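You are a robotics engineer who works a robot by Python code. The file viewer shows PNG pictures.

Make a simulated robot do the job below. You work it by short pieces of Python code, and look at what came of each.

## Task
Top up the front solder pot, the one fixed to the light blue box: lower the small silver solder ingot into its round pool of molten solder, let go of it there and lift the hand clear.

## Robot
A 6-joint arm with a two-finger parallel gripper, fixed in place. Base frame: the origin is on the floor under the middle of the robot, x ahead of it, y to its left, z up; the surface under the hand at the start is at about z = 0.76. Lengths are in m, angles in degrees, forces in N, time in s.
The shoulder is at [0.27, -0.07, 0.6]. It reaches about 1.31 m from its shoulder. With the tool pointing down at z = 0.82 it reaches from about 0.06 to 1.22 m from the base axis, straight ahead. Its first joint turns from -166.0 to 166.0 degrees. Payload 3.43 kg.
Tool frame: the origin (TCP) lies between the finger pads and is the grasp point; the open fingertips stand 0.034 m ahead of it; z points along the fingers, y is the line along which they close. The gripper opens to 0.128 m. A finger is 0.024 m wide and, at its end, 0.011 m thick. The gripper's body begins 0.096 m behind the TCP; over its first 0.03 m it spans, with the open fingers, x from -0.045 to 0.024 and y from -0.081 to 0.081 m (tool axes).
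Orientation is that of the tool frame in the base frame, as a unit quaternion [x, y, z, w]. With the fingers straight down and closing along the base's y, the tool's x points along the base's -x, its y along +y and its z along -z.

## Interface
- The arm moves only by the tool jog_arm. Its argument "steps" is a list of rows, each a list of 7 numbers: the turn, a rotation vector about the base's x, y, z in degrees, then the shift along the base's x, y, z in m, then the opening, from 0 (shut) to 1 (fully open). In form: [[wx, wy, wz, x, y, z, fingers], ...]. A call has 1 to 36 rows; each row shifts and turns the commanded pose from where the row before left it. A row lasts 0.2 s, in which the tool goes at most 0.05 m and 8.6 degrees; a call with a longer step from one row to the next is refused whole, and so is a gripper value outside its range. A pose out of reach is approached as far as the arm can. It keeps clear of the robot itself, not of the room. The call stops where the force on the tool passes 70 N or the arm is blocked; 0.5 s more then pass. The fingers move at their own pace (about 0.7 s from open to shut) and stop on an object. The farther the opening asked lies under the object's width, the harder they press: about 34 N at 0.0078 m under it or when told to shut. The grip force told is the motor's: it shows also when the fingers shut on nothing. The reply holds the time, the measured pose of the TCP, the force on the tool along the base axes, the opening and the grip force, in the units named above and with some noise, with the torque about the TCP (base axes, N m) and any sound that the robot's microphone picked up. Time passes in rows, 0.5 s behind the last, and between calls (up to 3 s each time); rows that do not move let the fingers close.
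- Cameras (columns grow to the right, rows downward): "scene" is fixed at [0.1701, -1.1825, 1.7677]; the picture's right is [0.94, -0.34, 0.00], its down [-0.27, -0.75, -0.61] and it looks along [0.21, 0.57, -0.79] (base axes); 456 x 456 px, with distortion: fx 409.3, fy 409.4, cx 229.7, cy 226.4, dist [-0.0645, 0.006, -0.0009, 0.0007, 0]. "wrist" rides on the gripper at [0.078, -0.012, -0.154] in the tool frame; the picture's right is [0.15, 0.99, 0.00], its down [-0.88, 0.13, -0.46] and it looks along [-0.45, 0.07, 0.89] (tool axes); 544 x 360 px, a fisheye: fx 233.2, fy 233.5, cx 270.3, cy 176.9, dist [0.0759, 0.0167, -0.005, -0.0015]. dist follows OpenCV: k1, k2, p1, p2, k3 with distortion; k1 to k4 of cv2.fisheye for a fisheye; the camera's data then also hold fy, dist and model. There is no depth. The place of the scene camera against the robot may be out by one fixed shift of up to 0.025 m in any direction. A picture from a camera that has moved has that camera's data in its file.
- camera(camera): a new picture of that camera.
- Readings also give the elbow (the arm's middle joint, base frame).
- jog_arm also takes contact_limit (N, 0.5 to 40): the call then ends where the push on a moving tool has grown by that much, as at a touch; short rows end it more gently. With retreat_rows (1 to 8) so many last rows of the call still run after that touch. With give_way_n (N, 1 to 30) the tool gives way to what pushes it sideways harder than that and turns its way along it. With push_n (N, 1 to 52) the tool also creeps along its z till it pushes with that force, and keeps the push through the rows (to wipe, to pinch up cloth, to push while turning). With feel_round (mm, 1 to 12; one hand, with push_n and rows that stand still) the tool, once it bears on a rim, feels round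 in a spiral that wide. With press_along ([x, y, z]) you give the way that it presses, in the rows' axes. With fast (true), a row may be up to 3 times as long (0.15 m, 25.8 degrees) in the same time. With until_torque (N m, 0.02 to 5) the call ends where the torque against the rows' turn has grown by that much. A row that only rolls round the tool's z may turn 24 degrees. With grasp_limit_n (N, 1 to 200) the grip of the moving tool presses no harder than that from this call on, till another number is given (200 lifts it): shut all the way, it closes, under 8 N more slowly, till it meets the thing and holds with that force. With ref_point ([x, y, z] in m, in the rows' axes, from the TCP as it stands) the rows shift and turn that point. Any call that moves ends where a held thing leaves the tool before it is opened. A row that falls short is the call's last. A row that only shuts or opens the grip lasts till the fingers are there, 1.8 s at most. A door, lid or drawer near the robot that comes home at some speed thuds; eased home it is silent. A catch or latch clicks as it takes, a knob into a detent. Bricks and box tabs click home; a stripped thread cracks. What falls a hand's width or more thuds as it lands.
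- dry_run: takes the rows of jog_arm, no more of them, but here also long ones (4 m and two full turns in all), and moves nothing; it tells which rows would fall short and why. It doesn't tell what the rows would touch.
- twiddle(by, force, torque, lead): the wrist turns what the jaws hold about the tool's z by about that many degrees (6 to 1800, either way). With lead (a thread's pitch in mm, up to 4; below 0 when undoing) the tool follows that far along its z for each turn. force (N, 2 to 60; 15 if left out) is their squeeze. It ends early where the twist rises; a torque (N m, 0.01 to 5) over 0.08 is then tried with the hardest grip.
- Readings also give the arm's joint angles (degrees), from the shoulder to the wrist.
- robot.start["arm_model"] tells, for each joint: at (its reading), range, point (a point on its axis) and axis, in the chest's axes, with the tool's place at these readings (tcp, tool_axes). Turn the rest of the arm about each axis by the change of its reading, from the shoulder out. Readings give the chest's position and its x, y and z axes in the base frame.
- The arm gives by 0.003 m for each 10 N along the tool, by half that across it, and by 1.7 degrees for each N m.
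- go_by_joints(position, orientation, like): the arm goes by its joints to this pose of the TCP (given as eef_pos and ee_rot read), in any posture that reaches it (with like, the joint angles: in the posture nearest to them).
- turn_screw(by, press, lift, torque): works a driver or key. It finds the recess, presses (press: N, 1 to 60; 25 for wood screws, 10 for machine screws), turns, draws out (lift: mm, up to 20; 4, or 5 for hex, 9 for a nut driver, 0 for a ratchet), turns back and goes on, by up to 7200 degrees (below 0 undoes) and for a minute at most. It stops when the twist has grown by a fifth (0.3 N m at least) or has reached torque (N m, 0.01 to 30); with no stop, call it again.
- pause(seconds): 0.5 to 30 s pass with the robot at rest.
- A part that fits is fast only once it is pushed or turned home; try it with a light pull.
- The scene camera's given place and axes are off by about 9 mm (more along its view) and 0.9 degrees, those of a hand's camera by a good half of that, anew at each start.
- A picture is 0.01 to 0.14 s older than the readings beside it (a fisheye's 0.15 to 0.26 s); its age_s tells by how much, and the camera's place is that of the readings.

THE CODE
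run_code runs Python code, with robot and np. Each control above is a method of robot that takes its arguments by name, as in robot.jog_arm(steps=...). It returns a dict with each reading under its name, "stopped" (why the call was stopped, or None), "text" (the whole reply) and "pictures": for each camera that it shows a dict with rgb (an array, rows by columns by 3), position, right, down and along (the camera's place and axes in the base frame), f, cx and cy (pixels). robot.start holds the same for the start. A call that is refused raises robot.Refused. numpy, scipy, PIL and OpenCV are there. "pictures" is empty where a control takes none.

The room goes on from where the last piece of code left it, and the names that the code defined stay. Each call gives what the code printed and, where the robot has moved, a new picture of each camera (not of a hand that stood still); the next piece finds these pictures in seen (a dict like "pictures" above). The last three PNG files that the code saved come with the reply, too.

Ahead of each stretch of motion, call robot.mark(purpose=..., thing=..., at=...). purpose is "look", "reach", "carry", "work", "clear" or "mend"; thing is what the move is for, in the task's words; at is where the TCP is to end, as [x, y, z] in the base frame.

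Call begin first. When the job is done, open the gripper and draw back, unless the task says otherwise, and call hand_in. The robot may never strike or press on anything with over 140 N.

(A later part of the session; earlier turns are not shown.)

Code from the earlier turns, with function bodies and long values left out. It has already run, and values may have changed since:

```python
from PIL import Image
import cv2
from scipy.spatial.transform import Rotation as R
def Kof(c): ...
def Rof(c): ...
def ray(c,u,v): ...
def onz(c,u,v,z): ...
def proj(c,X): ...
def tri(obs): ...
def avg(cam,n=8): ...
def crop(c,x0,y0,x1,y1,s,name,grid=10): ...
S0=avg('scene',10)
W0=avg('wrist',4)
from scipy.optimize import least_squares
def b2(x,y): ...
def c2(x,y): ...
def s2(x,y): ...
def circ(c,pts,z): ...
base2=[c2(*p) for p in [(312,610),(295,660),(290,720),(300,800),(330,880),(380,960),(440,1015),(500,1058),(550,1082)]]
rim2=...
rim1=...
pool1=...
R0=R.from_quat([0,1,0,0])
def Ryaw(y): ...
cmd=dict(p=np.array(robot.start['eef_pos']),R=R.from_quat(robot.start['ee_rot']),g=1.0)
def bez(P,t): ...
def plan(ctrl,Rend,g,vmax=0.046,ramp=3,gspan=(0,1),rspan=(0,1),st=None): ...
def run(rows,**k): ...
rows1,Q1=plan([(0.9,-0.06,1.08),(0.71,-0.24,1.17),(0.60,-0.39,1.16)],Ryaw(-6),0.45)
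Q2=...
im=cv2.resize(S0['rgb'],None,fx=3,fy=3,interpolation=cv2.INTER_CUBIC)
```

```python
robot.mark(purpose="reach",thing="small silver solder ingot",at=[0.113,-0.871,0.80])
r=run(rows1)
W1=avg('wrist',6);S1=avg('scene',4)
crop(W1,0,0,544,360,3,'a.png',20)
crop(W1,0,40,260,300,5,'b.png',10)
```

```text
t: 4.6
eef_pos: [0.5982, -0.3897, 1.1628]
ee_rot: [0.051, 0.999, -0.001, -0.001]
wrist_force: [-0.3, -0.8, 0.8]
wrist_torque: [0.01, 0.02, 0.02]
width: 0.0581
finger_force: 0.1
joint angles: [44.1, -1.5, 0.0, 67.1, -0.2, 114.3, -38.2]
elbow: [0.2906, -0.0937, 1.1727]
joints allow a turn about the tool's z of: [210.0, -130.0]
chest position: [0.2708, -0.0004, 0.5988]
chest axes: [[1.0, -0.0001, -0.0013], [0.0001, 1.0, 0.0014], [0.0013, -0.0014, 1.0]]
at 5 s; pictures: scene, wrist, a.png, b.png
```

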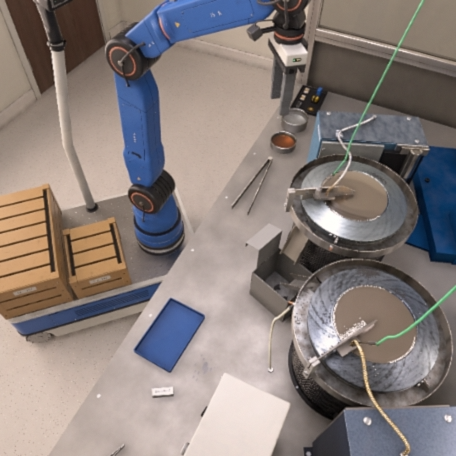

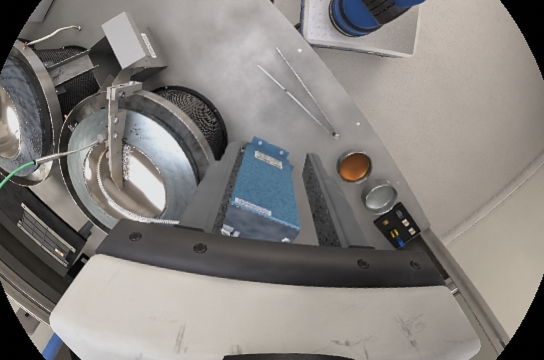

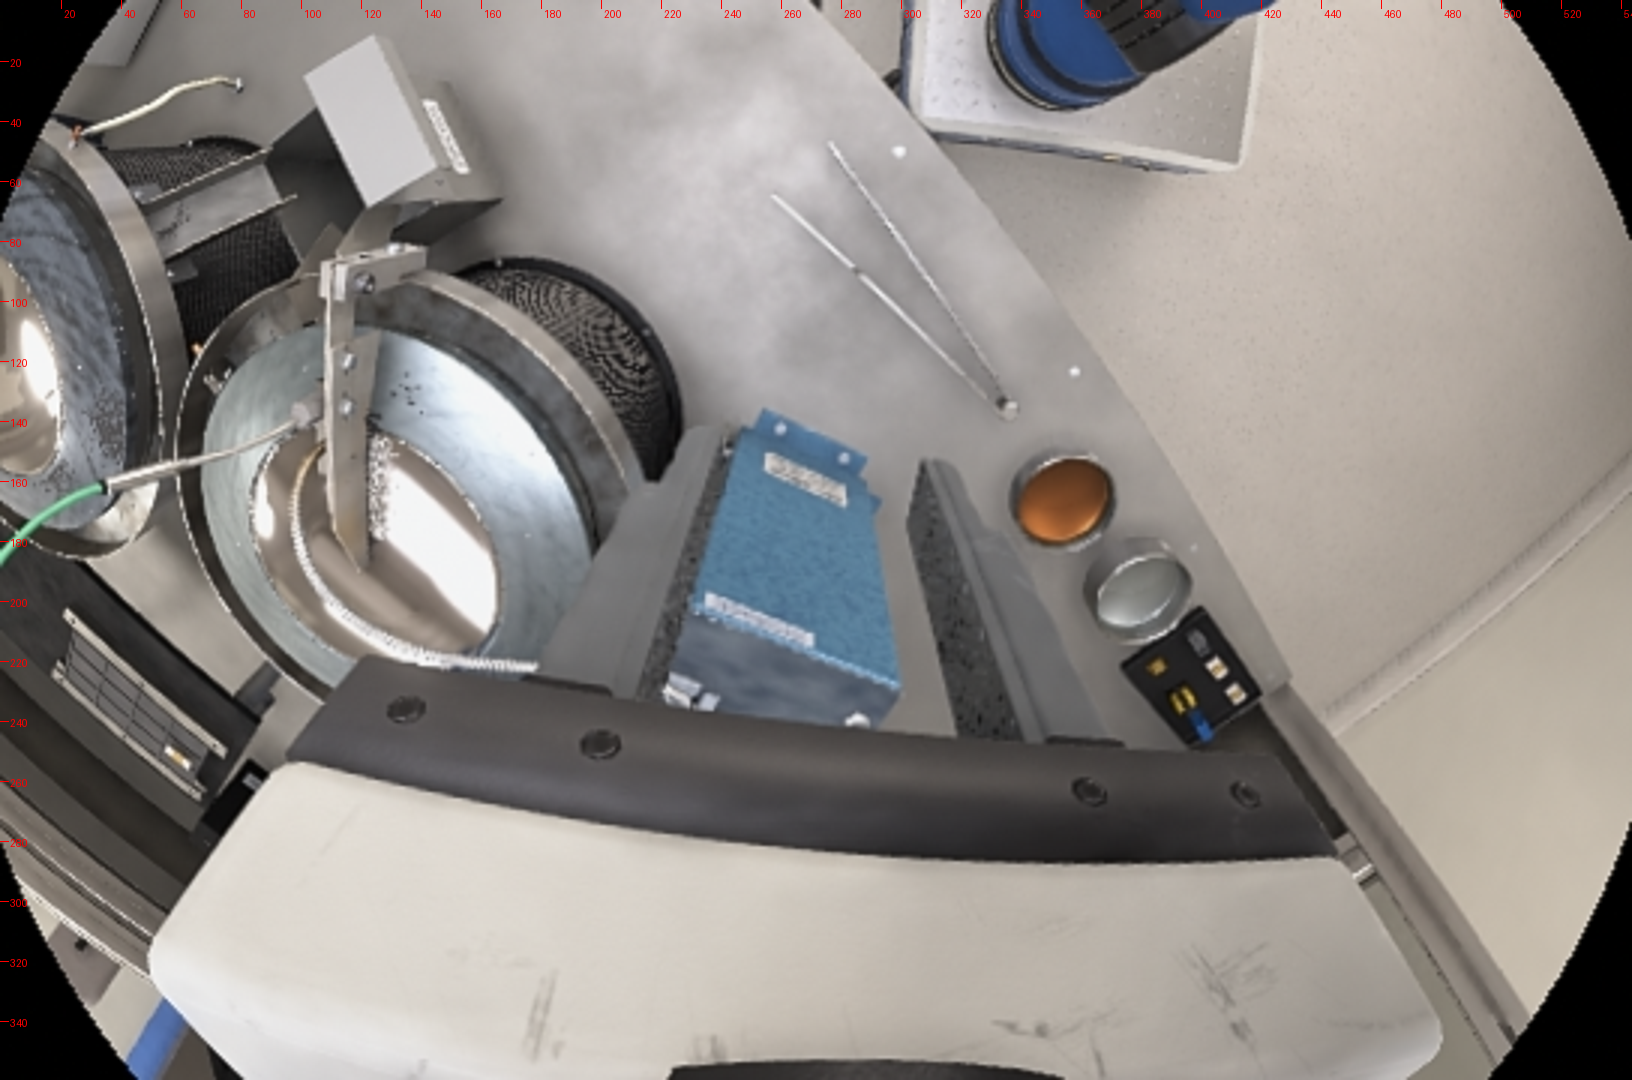

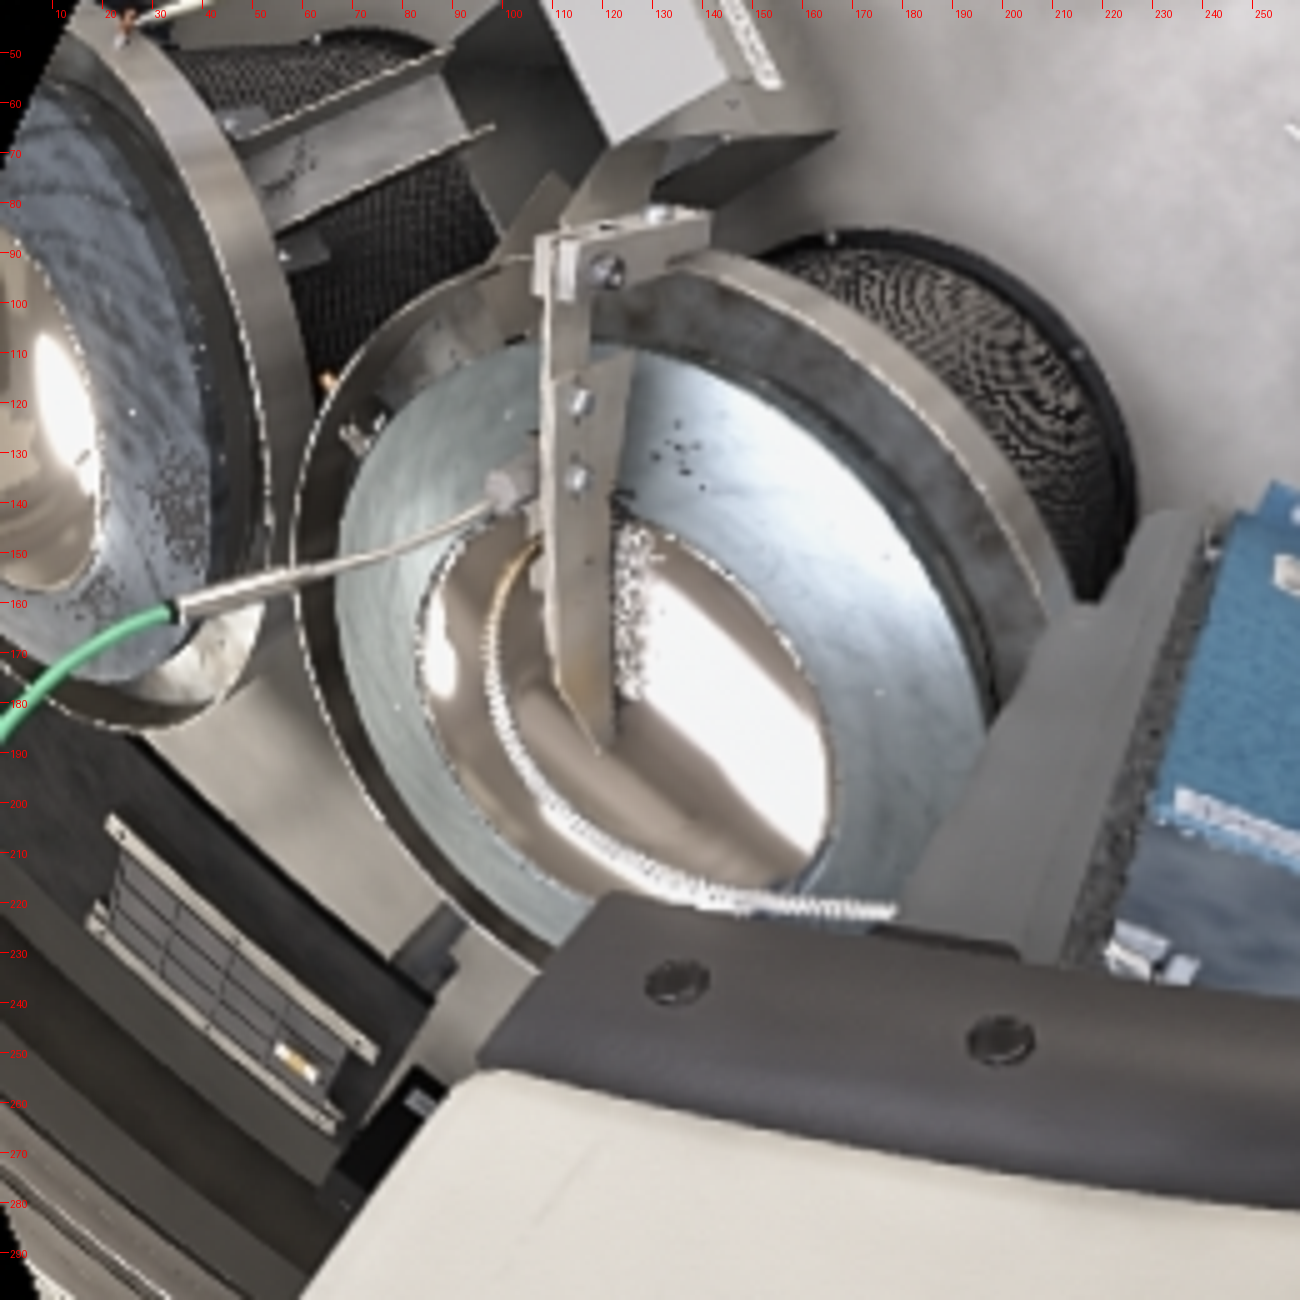

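```python
def w5(x,y): return (x/5-.5,40+y/5-.5)
def w3(x,y): return (x/3-.5,y/3-.5)
pairs=dict(greenend=(b2(445,593),w5(176,610)),bladetip=(b2(597,707),w5(600,755)),post=(b2(150,703),w5(556,265)),copper=(b2(428,1110),w5(326,380)),
 dot1=(s2(679,592),w3(899,151)),dot2=(s2(764,461),w3(1074,371)),dot3=(b2(55,191),w3(1193,548)),tw1=(s2(697,624),w3(831,143)),tw2=(s2(745,642),w3(772,195)),
 plug=(c2(183,778),w3(238,83)),boxc=(b2(337,148),w3(900,685)),boxscrew=(b2(410,163),w3(857,720)),hood=(s2(809,671),w3(368,207)),cu2=(c2(300,375),w3(76,133)))
for k,(a,b) in pairs.items(): print(k,tri([(S0,*a),(W1,*b)]))
poolW=[w5(*p) for p in [(470,535),(432,590),(422,660),(440,745),(490,830),(560,895),(810,880),(833,810),(826,720),(785,635),(730,578),(670,537)]]
for z in [.97,.98,.99,1.0,1.01,1.02]:
    print(z,circ(S0,pool1,z),circ(W1,poolW,z))
def curve3(cA,ptsA,cB,ptsB):
    B=np.array(ptsB);t=np.linspace(0,len(B)-1,300);BB=np.stack([np.interp(t,range(len(B)),B[:,k]) for k in (0,1)],1)
    out=[]
    for a in ptsA:
        L=[tri([(cA,*a),(cB,*b)]) for b in BB]; e=[np.abs(l[1]).sum() for l in L]; i=int(np.argmin(e)); out.append(L[i][0]); print(L[i][0],round(e[i],1),BB[i])
    return np.array(out)
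greenS=[b2(*p) for p in [(445,593),(490,535),(525,495),(545,430),(575,340),(625,240),(690,105),(745,0)]]+[s2(1270,0)]
whiteS=[b2(*p) for p in [(402,735),(410,700),(450,665),(510,595),(552,520),(562,465),(545,420),(500,365),(478,300)]]
print('green');G=curve3(W1,[w5(176,610),w5(120,630),w5(60,672),w5(3,730)],S0,greenS)
print('white');Wh=curve3(W1,[w5(*p) for p in [(535,545),(500,595),(492,670),(510,750),(560,820),(650,875),(750,903),(890,912)]],S0,whiteS)
crop(S1,255,20,325,125,12,'a.png',5)
crop(S0,300,10,370,110,12,'b.png',5)
```

```text
greenend (array([ 0.6056, -0.663 ,  1.1272]), [array([ 1.4, -0.8]), array([ 0.4, -3. ])])
bladetip (array([ 0.7081, -0.6385,  1.0119]), [array([ 1.5, -1. ]), array([ 0.3, -2.6])])
post (array([ 0.5463, -0.6003,  1.033 ]), [array([ 1.8, -0.4]), array([ 0.8, -3.2])])
copper (array([ 0.5841, -0.7545,  0.9757]), [array([ 1.7, -0.6]), array([ 0.4, -2.3])])
dot1 (array([ 0.4777, -0.3256,  0.7394]), [array([2.1, 0.3]), array([ 1.5, -2.5])])
dot2 (array([ 0.6444, -0.1628,  0.7444]), [array([ 1.4, -0. ]), array([ 0.9, -1.7])])
dot3 (array([ 0.8033, -0.0096,  0.7577]), [array([ 1. , -0.4]), array([ 0.4, -1.3])])
tw1 (array([ 0.477 , -0.3794,  0.745 ]), [array([1.5, 0.2]), array([ 1. , -1.8])])
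tw2 (array([ 0.5173, -0.4226,  0.7476]), [array([1.9, 0. ]), array([ 1.1, -2.4])])
plug (array([ 0.3872, -0.9041,  0.7379]), [array([ 2.7, -0.1]), array([ 0.6, -2.5])])
boxc (array([ 0.7545, -0.3378,  1.029 ]), [array([ 0.3, -0.3]), array([ 0. , -0.7])])
boxscrew (array([ 0.7775, -0.3588,  1.0309]), [array([ 0.4, -0.4]), array([-0. , -0.9])])
hood (array([ 0.5019, -0.6249,  0.9535]), [array([ 7.8, -1.3]), array([  2.9, -12.2])])
cu2 (array([ 0.4398, -0.8448,  0.9636]), [array([ 3.3, -0.4]), array([ 0.8, -3.8])])
0.97 (array([ 0.726 , -0.6201,  0.088 ]), np.float64(0.002541921597449273)) (array([ 0.7325, -0.6652,  0.0928]), np.float64(0.0024707253466313694))
0.98 (array([ 0.7191, -0.6271,  0.0869]), np.float64(0.0025100559629404884)) (array([ 0.7264, -0.6573,  0.0901]), np.float64(0.0023990061771906462))
0.99 (array([ 0.7121, -0.6342,  0.0858]), np.float64(0.002478190329696761)) (array([ 0.7203, -0.6494,  0.0874]), np.float64(0.002327287008042897))
1.0 (array([ 0.7051, -0.6412,  0.0847]), np.float64(0.0024463246962959234)) (array([ 0.7142, -0.6415,  0.0847]), np.float64(0.002255567838549327))
1.01 (array([ 0.6982, -0.6483,  0.0836]), np.float64(0.0024144590630838653)) (array([ 0.7081, -0.6336,  0.082 ]), np.float64(0.0021838486704237603))
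1.02 (array([ 0.6912, -0.6553,  0.0824]), np.float64(0.002382593429337429)) (array([ 0.702 , -0.6257,  0.0793]), np.float64(0.0021121295004724316))
green
[ 0.6079 -0.6609  1.1307] 0.1 [335.3075 171.3323]
[ 0.6069 -0.6662  1.1435] 0.1 [337.1995 168.8937]
[ 0.6096 -0.6703  1.1596] 0.1 [340.7876 164.457 ]
[ 0.6145 -0.6721  1.1771] 0.0 [345.0542 158.413 ]
white
[ 0.6302 -0.6283  1.0321] 0.1 [328.6257 189.0151]
[ 0.6391 -0.6317  1.0485] 0.1 [333.843  184.4331]
[ 0.6549 -0.6278  1.0641] 0.0 [340.0351 177.209 ]
[ 0.6725 -0.6178  1.0771] 0.0 [345.5478 168.8024]
[ 0.6895 -0.6018  1.0838] 0.0 [348.9114 160.7375]
[ 0.7018 -0.5736  1.0882] 0.0 [347.8282 150.747 ]
[ 0.6963 -0.535   1.1028] 0.0 [339.2993 136.8292]
[ 0.7169 -0.5102  1.0765] 0.0 [339.3834 137.0776]
at 5 s; pictures: a.png, b.png
```

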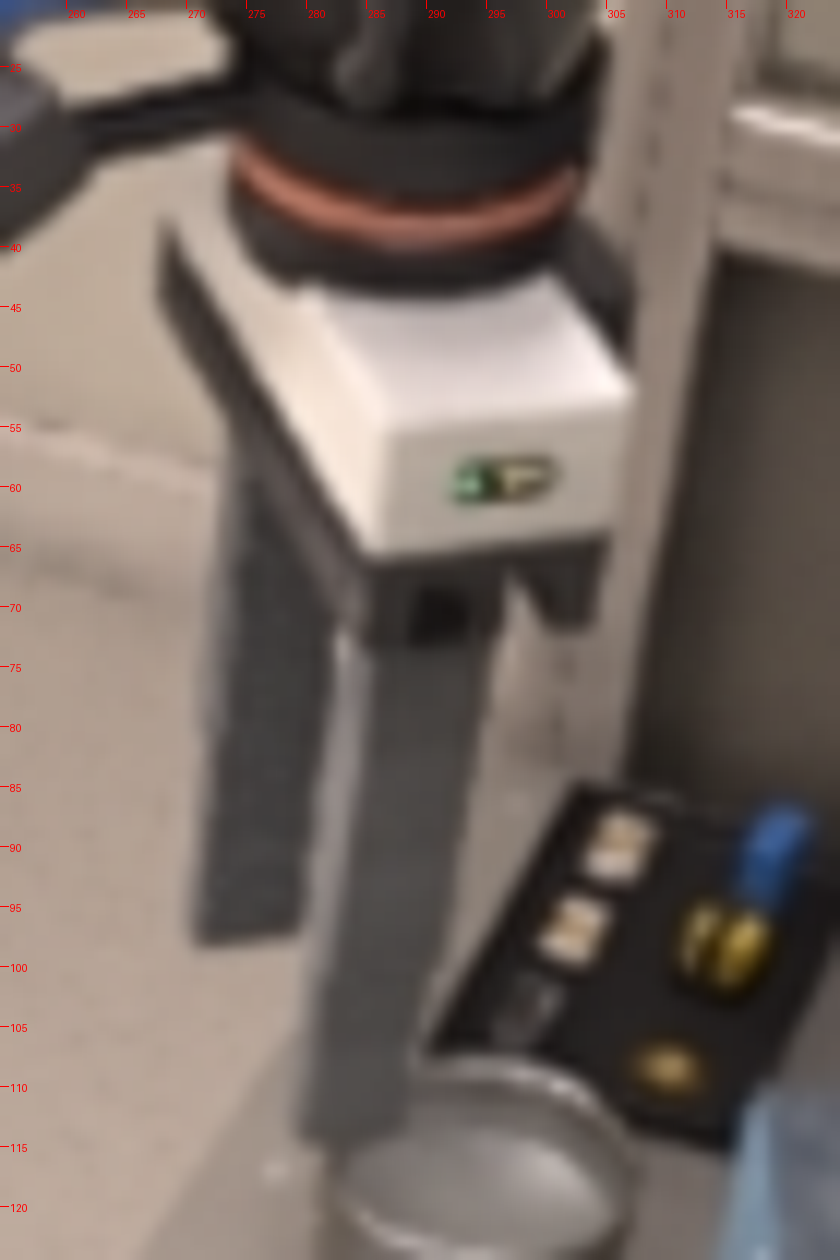

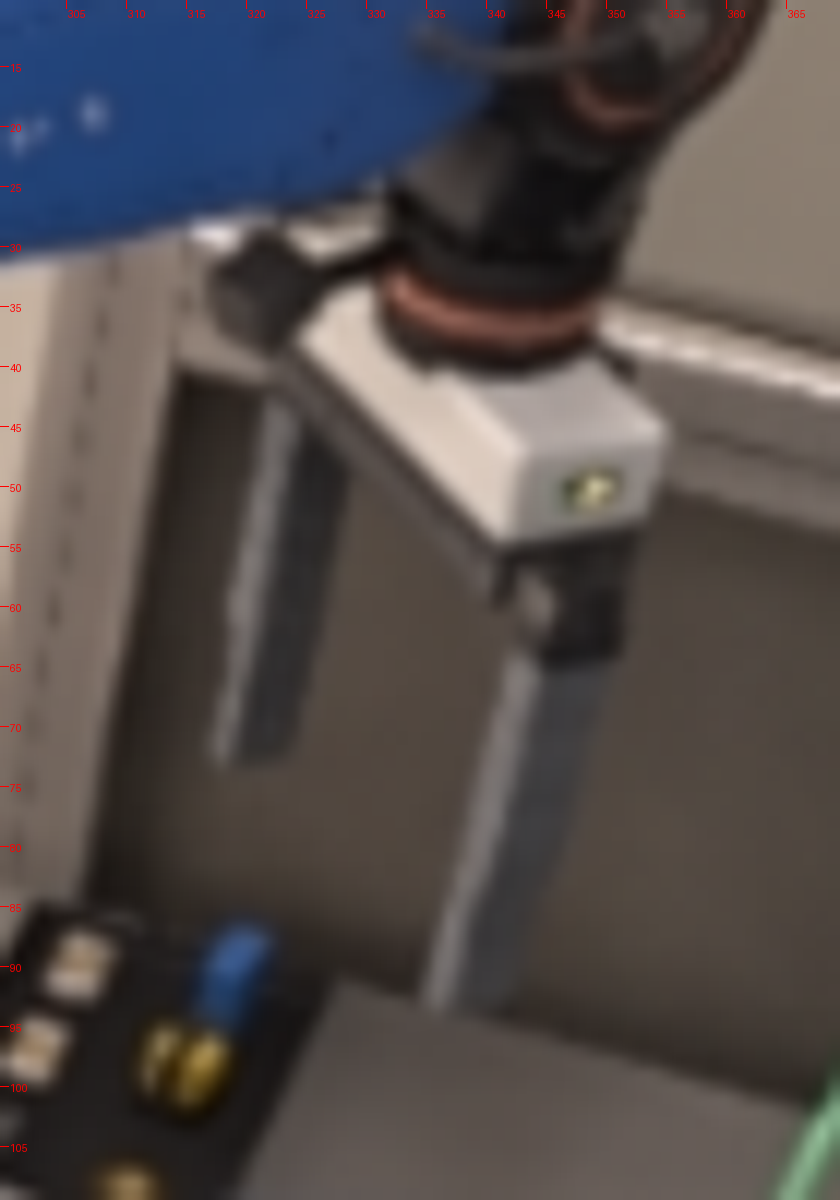

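```python
r1=r
rows2,Q2=plan([(0.44,-0.56,1.14),(0.15,-0.83,1.04),(0.113,-0.871,0.875)],Ryaw(-15),0.36)
d=robot.dry_run(steps=rows2)['text'];print(len(rows2),d)
if d.startswith('every row'):
    r2=run(rows2)
    W2=avg('wrist',6);S2=avg('scene',4)
    crop(W2,0,0,544,360,3,'a.png',20)
    crop(W2,220,85,330,195,10,'b.png',5)
    crop(S2,110,300,210,410,10,'c.png',5)
```

```text
20 every row is in reach
t: 9.0
eef_pos: [0.1126, -0.8709, 0.8779]
ee_rot: [0.132, 0.991, -0.001, -0.001]
wrist_force: [-0.5, -0.8, 0.3]
wrist_torque: [-0.01, 0.0, 0.01]
width: 0.0459
finger_force: 0.0
joint angles: [101.2, 30.1, 0.0, 58.0, 0.1, 91.6, -86.1]
elbow: [0.2069, -0.3913, 1.0714]
joints allow a turn about the tool's z of: [250.0, -80.0]
chest position: [0.2705, -0.0012, 0.5988]
chest axes: [[1.0, -0.0001, -0.0009], [0.0001, 1.0, 0.0032], [0.0009, -0.0032, 1.0]]
at 9 s; pictures: scene, wrist, a.png, b.png, c.png
```

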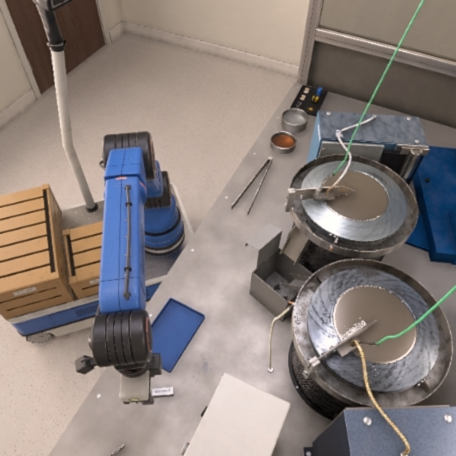

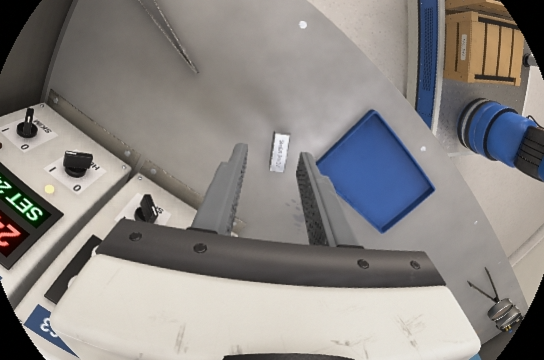

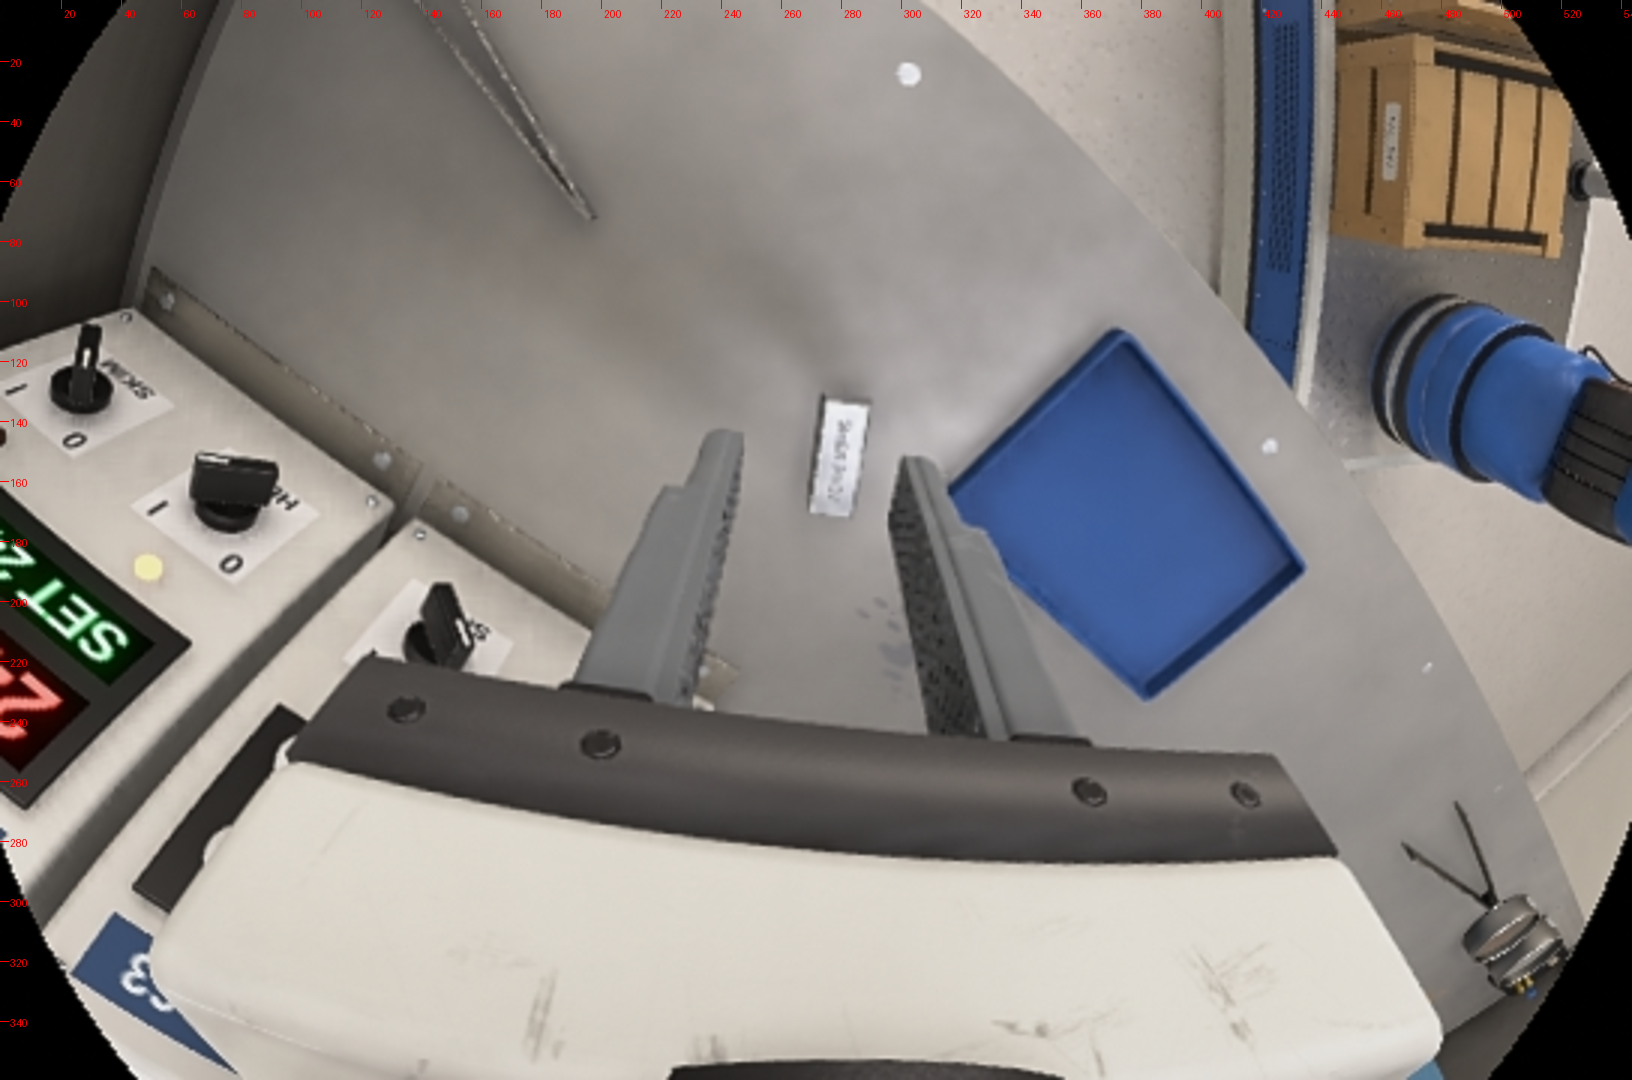

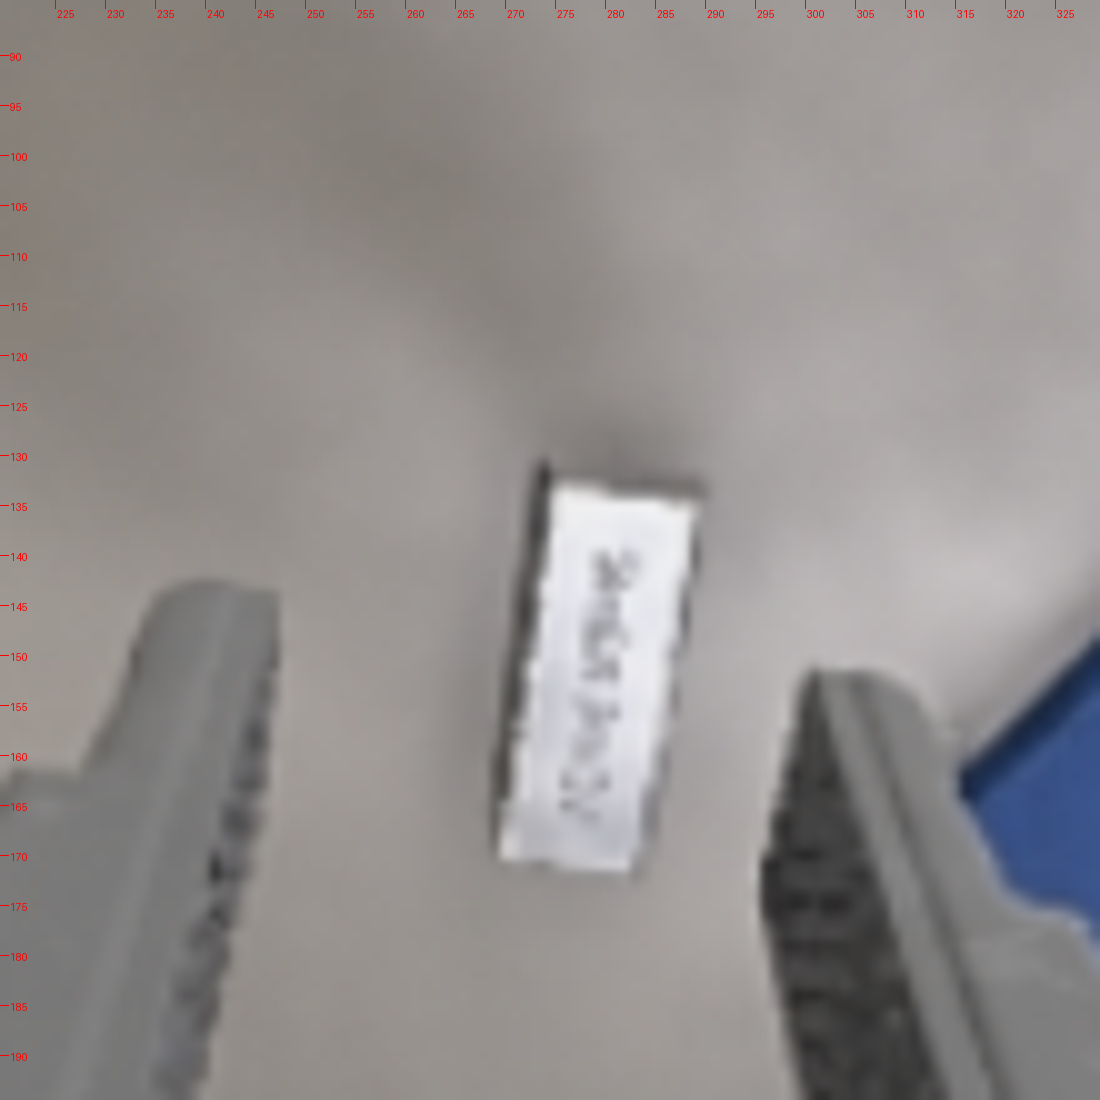

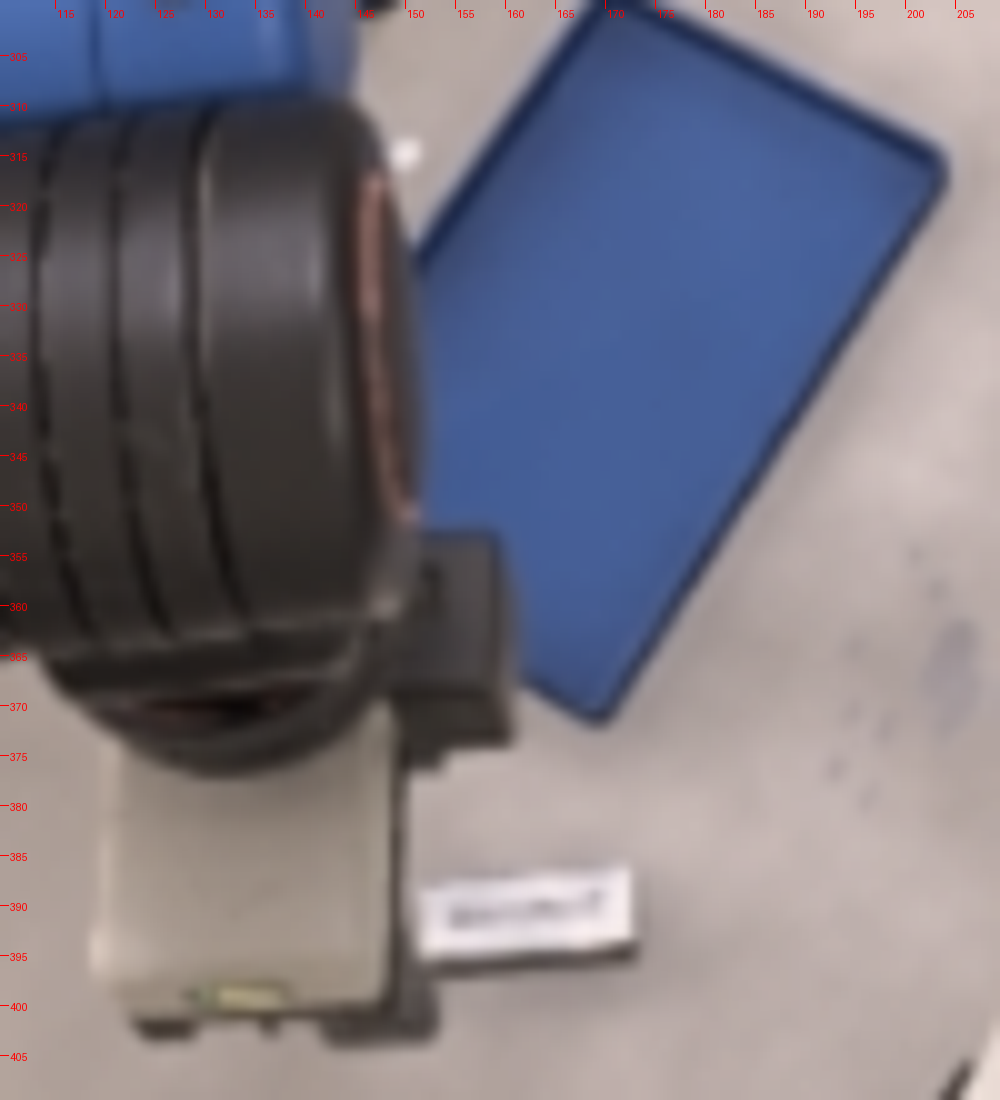

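```python
def i10(x,y): return (220+x/10-.5,85+y/10-.5)
def blob(c,u,v,r=3):
    g=c['rgb'].astype(float).mean(2);u0,v0=int(round(u)),int(round(v))
    p=g[v0-r:v0+r+1,u0-r:u0+r+1];bg=np.median(np.r_[p[0],p[-1],p[:,0],p[:,-1]]);w=np.clip(p-bg-.25*(p.max()-bg),0,None)
    yy,xx=np.mgrid[-r:r+1,-r:r+1];return (u0+(w*xx).sum()/w.sum(),v0+(w*yy).sum()/w.sum())
cams=dict(S=S0,W0=W0,W1=W1,W2=W2)
def pose(r): return np.array(r['eef_pos']),R.from_quat(r['ee_rot']).as_matrix()
poses=dict(W0=pose(robot.start),W1=pose(r1),W2=pose(r2))
obs={}
for k,(a,b) in pairs.items():
    if k not in('hood','cu2'): obs[k]={'S':a,'W1':b}
for k in('dot1','dot2','dot3'): obs[k]={n:blob(cams[n],*p) for n,p in obs[k].items()}
obs['dot4']={'S':blob(S0,*w3(296,1188),4),'W2':blob(W2,*w3(908,74),6)}
obs['dot5']={'S':blob(S0,*w3(451,945)),'W2':blob(W2,*w3(1270,446),5)}
obs['dot6']={'S':blob(S0,*w3(577,750)),'W2':blob(W2,*w3(1427,667))}
obs['tw3']={'S':w3(373,1334),'W2':w3(595,218)}
obs['tw1']['W2']=w3(1456,802);obs['tw2']['W2']=w3(1404,845)
obs['g1']={'S':b2(285,132),'W0':w3(884,291),'W1':w3(1156,666)}
obs['g2']={'S':b2(230,52),'W0':w3(1042,322),'W1':w3(1216,667)}
obs['g3']={'S':(306.2,90),'W0':w3(1098,412),'W1':w3(1236,693)}
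obs['g4']={'S':b2(318,62),'W0':w3(955,388),'W1':w3(1183,699)}
ingS=[(151.2,387.7),(172.5,386),(172.8,393.6),(151.6,395.2)]
ingW=[i10(700,500),i10(635,875),i10(500,857),i10(553,483)]
for i in range(4): obs['ing%d'%i]={'S':ingS[i],'W2':ingW[i]}
ontable=['dot%d'%i for i in range(1,7)]
# finger tips (tool frame) seen by cameras
fing=[('W2','W2',[.011,-.023,.034],i10(278,593),1.5),('W2','W2',[.011,.023,.034],i10(812,668),1.5),('W0','W0',[.011,-.064,.034],w3(608,416),1.5),('W0','W0',[.011,.064,.034],w3(1034,476),1.5),
 ('S','W1',[0,.029,.034],(275.3,98),1),('S','W1',[0,-.038,.034],(284,114.5),1),('S','W0',[0,.064,.034],(321,73.2),1),('S','W0',[0,-.073,.034],(338.8,93.5),1)]
for n,pn,x,uv,s in fing:
    p,Rm=poses[pn];print(n,proj(cams[n],p+Rm@np.array(x))[0],uv)
def corr(c,x,ps=None):
    c=dict(c)
    if ps is None: dR=R.from_rotvec(x[3:6]).as_matrix(); dp=x[:3]
    else: dR=R.from_rotvec(ps[1]@x[9:12]).as_matrix(); dp=ps[1]@x[6:9]
    c['position']=c['position']+dp
    for k in('right','down','along'): c[k]=dR@c[k]
    return c
def BA(extra=None,e0=[]):
    names=list(obs);X0=np.array([tri([(cams[n],*p) for n,p in obs[k].items()])[0] for k in names]);ne=len(e0)
    def f(x):
        C={n:corr(c,x,poses.get(n)) for n,c in cams.items()};X=x[13+ne:].reshape(-1,3);res=[]
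        for k,p in zip(names,X):
            for n,uv in obs[k].items(): res+=list((proj(C[n],p)[0]-uv)/(.35 if k.startswith('dot') else .7))
            if k in ontable: res.append((p[2]-x[12]-.0005)/.0005)
        for n,pn,xx,uv,s in fing:
            p,Rm=poses[pn];res+=list((proj(C[n],p+Rm@np.array(xx))[0]-uv)/s)
        res+=list(x[:3]/.012)+list(x[3:6]/.012)+list(x[6:9]/.003)+list(x[9:12]/.006)+[(x[12]-.76)/.005]
        if extra: res+=list(extra(C,x[13:13+ne]))
        return np.array(res)
    s=least_squares(f,np.r_[np.zeros(12),.76,e0,X0.ravel()],loss='soft_l1',x_scale=.01)
    sd=np.sqrt(np.diag(np.linalg.inv(s.jac.T@s.jac)))
    print('x',s.x[:13+ne],'\nsd',sd[:13+ne],'rms',np.sqrt((s.fun**2).mean()))
    C={n:corr(c,s.x,poses.get(n)) for n,c in cams.items()};PT=dict(zip(names,s.x[13+ne:].reshape(-1,3)))
    for k in names: print(k,PT[k],[np.round(proj(C[n],PT[k])[0]-uv,1).tolist() for n,uv in obs[k].items()])
    for n,pn,xx,uv,sg in fing:
        p,Rm=poses[pn];print(n,proj(C[n],p+Rm@np.array(xx))[0]-uv)
    return s.x,C,PT
xs,C,PT=BA()
a=crop(S0,235,215,315,325,6,'a.png');b=crop(S2,235,215,315,325,6,'a.png');Image.fromarray(np.hstack([a,b])).save('a.png')
```

```text
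W2 [244.8606 140.065 ] (247.3, 143.8)
W2 [298.367  147.6798] (300.7, 151.3)
W0 [198.647  135.2344] (202.16666666666666, 138.16666666666666)
W0 [343.9834 155.5289] (344.1666666666667, 158.16666666666666)
S [276.4107  96.1547] (275.3, 98)
S [284.7959 111.3971] (284, 114.5)
S [321.1926  71.0028] (321, 73.2)
S [338.9394  90.5683] (338.8, 93.5)
x [ 0.0088  0.0175 -0.0153 -0.0043 -0.0175  0.0095  0.0054 -0.0032 -0.0048
 -0.0032 -0.006  -0.0029  0.7571] 
sd [0.0038 0.0041 0.0038 0.0048 0.0041 0.0013 0.0012 0.001  0.0023 0.0027
 0.0031 0.0015 0.0024] rms 0.47323440282333185
greenend [ 0.6034 -0.661   1.1365] [[0.1, -0.0], [0.0, -0.1]]
bladetip [ 0.7051 -0.6358  1.0247] [[0.2, -0.1], [0.0, -0.2]]
post [ 0.5465 -0.5996  1.0435] [[0.0, -0.0], [0.0, -0.0]]
copper [ 0.5844 -0.7491  0.989 ] [[-0.4, 0.1], [-0.1, 0.3]]
dot1 [ 0.4821 -0.3313  0.7575] [[0.3, -0.3], [-0.0, -0.2]]
dot2 [ 0.6448 -0.1672  0.7576] [[0.0, -0.0], [0.0, -0.0]]
dot3 [ 0.808  -0.0033  0.7576] [[0.1, -0.0], [0.0, -0.1]]
tw1 [ 0.4811 -0.3834  0.7602] [[-0.6, 0.1], [-0.2, 0.5], [0.2, -0.0]]
tw2 [ 0.5205 -0.4248  0.7622] [[-0.3, 0.2], [0.3, -0.1], [-0.2, 0.4]]
plug [ 0.3972 -0.8949  0.7563] [[-0.4, 0.0], [-0.1, 0.4]]
boxc [ 0.7512 -0.3391  1.0369] [[-0.5, 0.4], [0.0, 0.3]]
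boxscrew [ 0.7737 -0.36    1.0397] [[-0.3, 0.3], [0.0, 0.2]]
dot4 [-0.008  -0.8228  0.7576] [[0.2, 0.1], [0.0, -0.1]]
dot5 [ 0.1547 -0.6593  0.7576] [[0.0, 0.0], [0.0, -0.0]]
dot6 [ 0.3183 -0.4943  0.7576] [[-0.2, -0.3], [-0.2, -0.0]]
tw3 [ 0.0296 -0.9465  0.762 ] [[0.5, -0.2], [-0.1, -0.2]]
g1 [ 0.9491 -0.0046  0.7656] [[0.2, 0.4], [-0.0, -0.0], [0.5, 0.1]]
g2 [0.9492 0.0698 0.7694] [[-0.0, 0.4], [-0.1, -0.0], [0.4, 0.2]]
g3 [0.9861 0.1097 0.7705] [[-0.0, 0.0], [0.0, -0.0], [-0.1, 0.1]]
g4 [0.9849 0.0336 0.7802] [[-0.2, 0.2], [0.0, -0.0], [0.0, 0.3]]
ing0 [ 0.1148 -0.8497  0.7727] [[-0.1, 0.2], [0.1, 0.1]]
ing1 [ 0.163  -0.8617  0.7725] [[-0.0, 0.1], [0.1, 0.0]]
ing2 [ 0.1591 -0.8785  0.7715] [[-0.0, 0.1], [0.1, 0.0]]
ing3 [ 0.1114 -0.8666  0.7714] [[-0.1, 0.4], [0.2, 0.1]]
W2 [ 0.3264 -0.6644]
W2 [-1.3451 -0.7182]
W0 [0.5121 0.1181]
W0 [-0.78   -0.0155]
S [ 0.2114 -0.6022]
S [-0.204  -1.3749]
S [ 0.2448 -0.1315]
S [ 0.0861 -0.2721]
at 9 s; pictures: a.png
```

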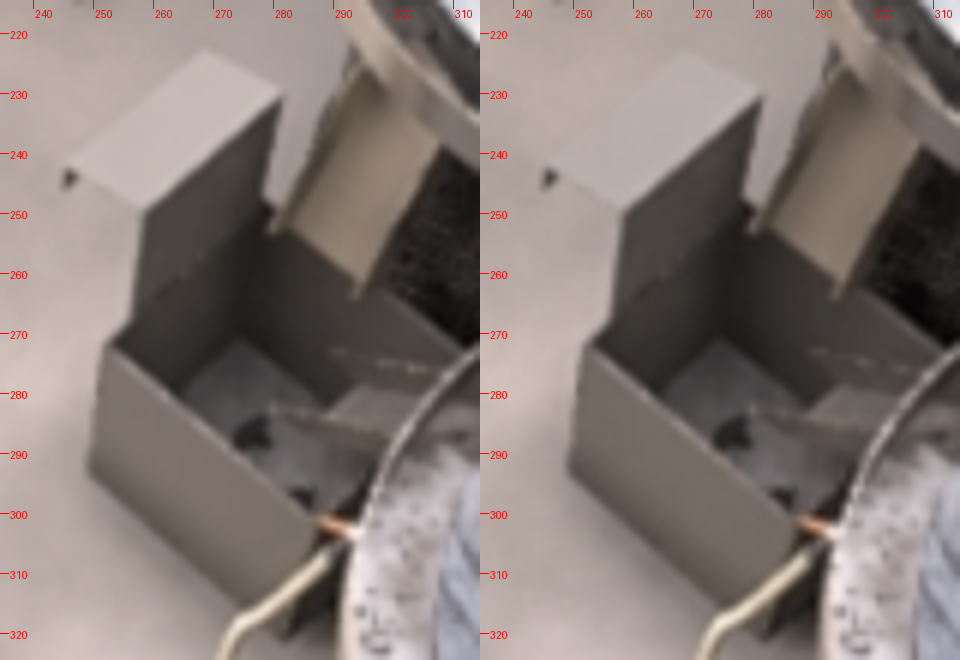

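```python
e=[onz(C['W2'],*w3(*p),.758) for p in [(135,305),(395,505),(420,518),(590,628)]];print(e)
dirv=(e[-1]-e[0]);dirv/=np.linalg.norm(dirv);nrm=np.array([-dirv[1],dirv[0],0]);print(dirv,nrm)
for z in [.85,.9,.95,1.0]: print(z,[ (onz(C['S'],*w3(*p),z), round((onz(C['S'],*w3(*p),z)-e[1])@nrm,4)) for p in [(675,1120),(553,1366)]])
ic=np.mean([PT['ing%d'%i] for i in range(4)],0);print('ingot',ic,'to the box front',(ic-e[1])@nrm)
for x in([-.045,-.081,-.1],[-.03,-.1,-.14],[.03,-.1,-.14],[.1,-.035,-.15]):
    p=np.r_[ic[:2],.797]+Ryaw(-14).apply(x);print(p,(p-e[1])@nrm)
# hand body corners in tool frame, from the scene picture
for uv in [(118.5,396),(148,395),(159,353),(160.5,368)]:
    print([poses['W2'][1].T@(onz(C['S'],*uv,z)-poses['W2'][0]) for z in (1.0,1.03)])
print('bottom corners',[onz(C['W2'],*i10(*p),.758) for p in [(538,460),(708,484),(490,840),(655,830)]])
print('scene bottom edge',[[onz(C['S'],*p,z) for p in [(152,397.4),(173.2,395.8)]] for z in (.757,.76)])
```

```text
[array([ 0.0113, -1.1995,  0.758 ]), array([ 0.1382, -1.078 ,  0.758 ]), array([ 0.1466, -1.0666,  0.758 ]), array([ 0.2166, -0.9959,  0.758 ])]
[0.7101 0.7041 0.    ] [-0.7041  0.7101  0.    ]
0.85 [(array([ 0.2798, -0.895 ,  0.85  ]), np.float64(0.0302)), (array([ 0.1501, -1.0233,  0.85  ]), np.float64(0.0304))]
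0.9 [(array([ 0.2742, -0.91  ,  0.9   ]), np.float64(0.0235)), (array([ 0.1517, -1.0311,  0.9   ]), np.float64(0.0237))]
0.95 [(array([ 0.2686, -0.9249,  0.95  ]), np.float64(0.0168)), (array([ 0.1533, -1.039 ,  0.95  ]), np.float64(0.017))]
1.0 [(array([ 0.263 , -0.9399,  1.    ]), np.float64(0.0102)), (array([ 0.1549, -1.0468,  1.    ]), np.float64(0.0103))]
ingot [ 0.1371 -0.8641  0.772 ] to the box front 0.15261622678592324
[ 0.1611 -0.9536  0.897 ] 0.07213015723199549
[ 0.142  -0.9684  0.937 ] 0.07510007323593909
[ 0.0838 -0.9539  0.937 ] 0.12639858099953497
[ 0.0316 -0.8739  0.947 ] 0.21996032484138459
[array([ 0.0276, -0.0569, -0.1219]), array([ 0.0209, -0.0653, -0.1519])]
[array([-0.0247, -0.0582, -0.122 ]), array([-0.0293, -0.0666, -0.152 ])]
[array([-0.0426,  0.018 , -0.1222]), array([-0.0465,  0.0065, -0.1522])]
[array([-0.046 , -0.0108, -0.1222]), array([-0.0497, -0.0211, -0.1521])]
bottom corners [array([ 0.1121, -0.8685,  0.758 ]), array([ 0.1174, -0.8479,  0.758 ]), array([ 0.1629, -0.8804,  0.758 ]), array([ 0.1639, -0.8586,  0.758 ])]
scene bottom edge [[array([ 0.1106, -0.8669,  0.757 ]), array([ 0.1585, -0.8793,  0.757 ])], [array([ 0.1108, -0.8677,  0.76  ]), array([ 0.1586, -0.8801,  0.76  ])]]
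at 9 s; pictures: none, as the robot has not moved
```

```python
off=np.array(r2['eef_pos'])-cmd['p'];print(off)
T=np.array([0.137,-0.8641,0.7990])
robot.mark(purpose="reach",thing="small silver solder ingot",at=T.tolist())
rows,Q=plan([T-off+[0,0,.04],T-off],Ryaw(-14),0.3,vmax=.022,ramp=3)
r3=run(rows)
W3=avg('wrist',8);S3=avg('scene',4)
crop(W3,220,110,330,220,10,'b.png',5)
crop(S3,120,340,210,430,10,'c.png',5)
crop(W3,0,0,544,360,3,'a.png',20)
```

```text
[-0.0004  0.0001  0.0029]
t: 10.9
eef_pos: [0.1355, -0.863, 0.7983]
ee_rot: [0.122, 0.993, 0.0, 0.002]
wrist_force: [0.5, -0.4, -0.3]
wrist_torque: [0.0, 0.01, 0.06]
width: 0.039
finger_force: 0.1
joint angles: [99.7, 28.5, 0.0, 70.1, 0.4, 81.2, -85.8]
elbow: [0.2171, -0.3788, 1.0823]
joints allow a turn about the tool's z of: [250.0, -80.0]
chest position: [0.2705, -0.0011, 0.5987]
chest axes: [[1.0, 0.0001, -0.0009], [-0.0001, 1.0, 0.0032], [0.0009, -0.0032, 1.0]]
at 11 s; pictures: scene, wrist, b.png, c.png, a.png
```

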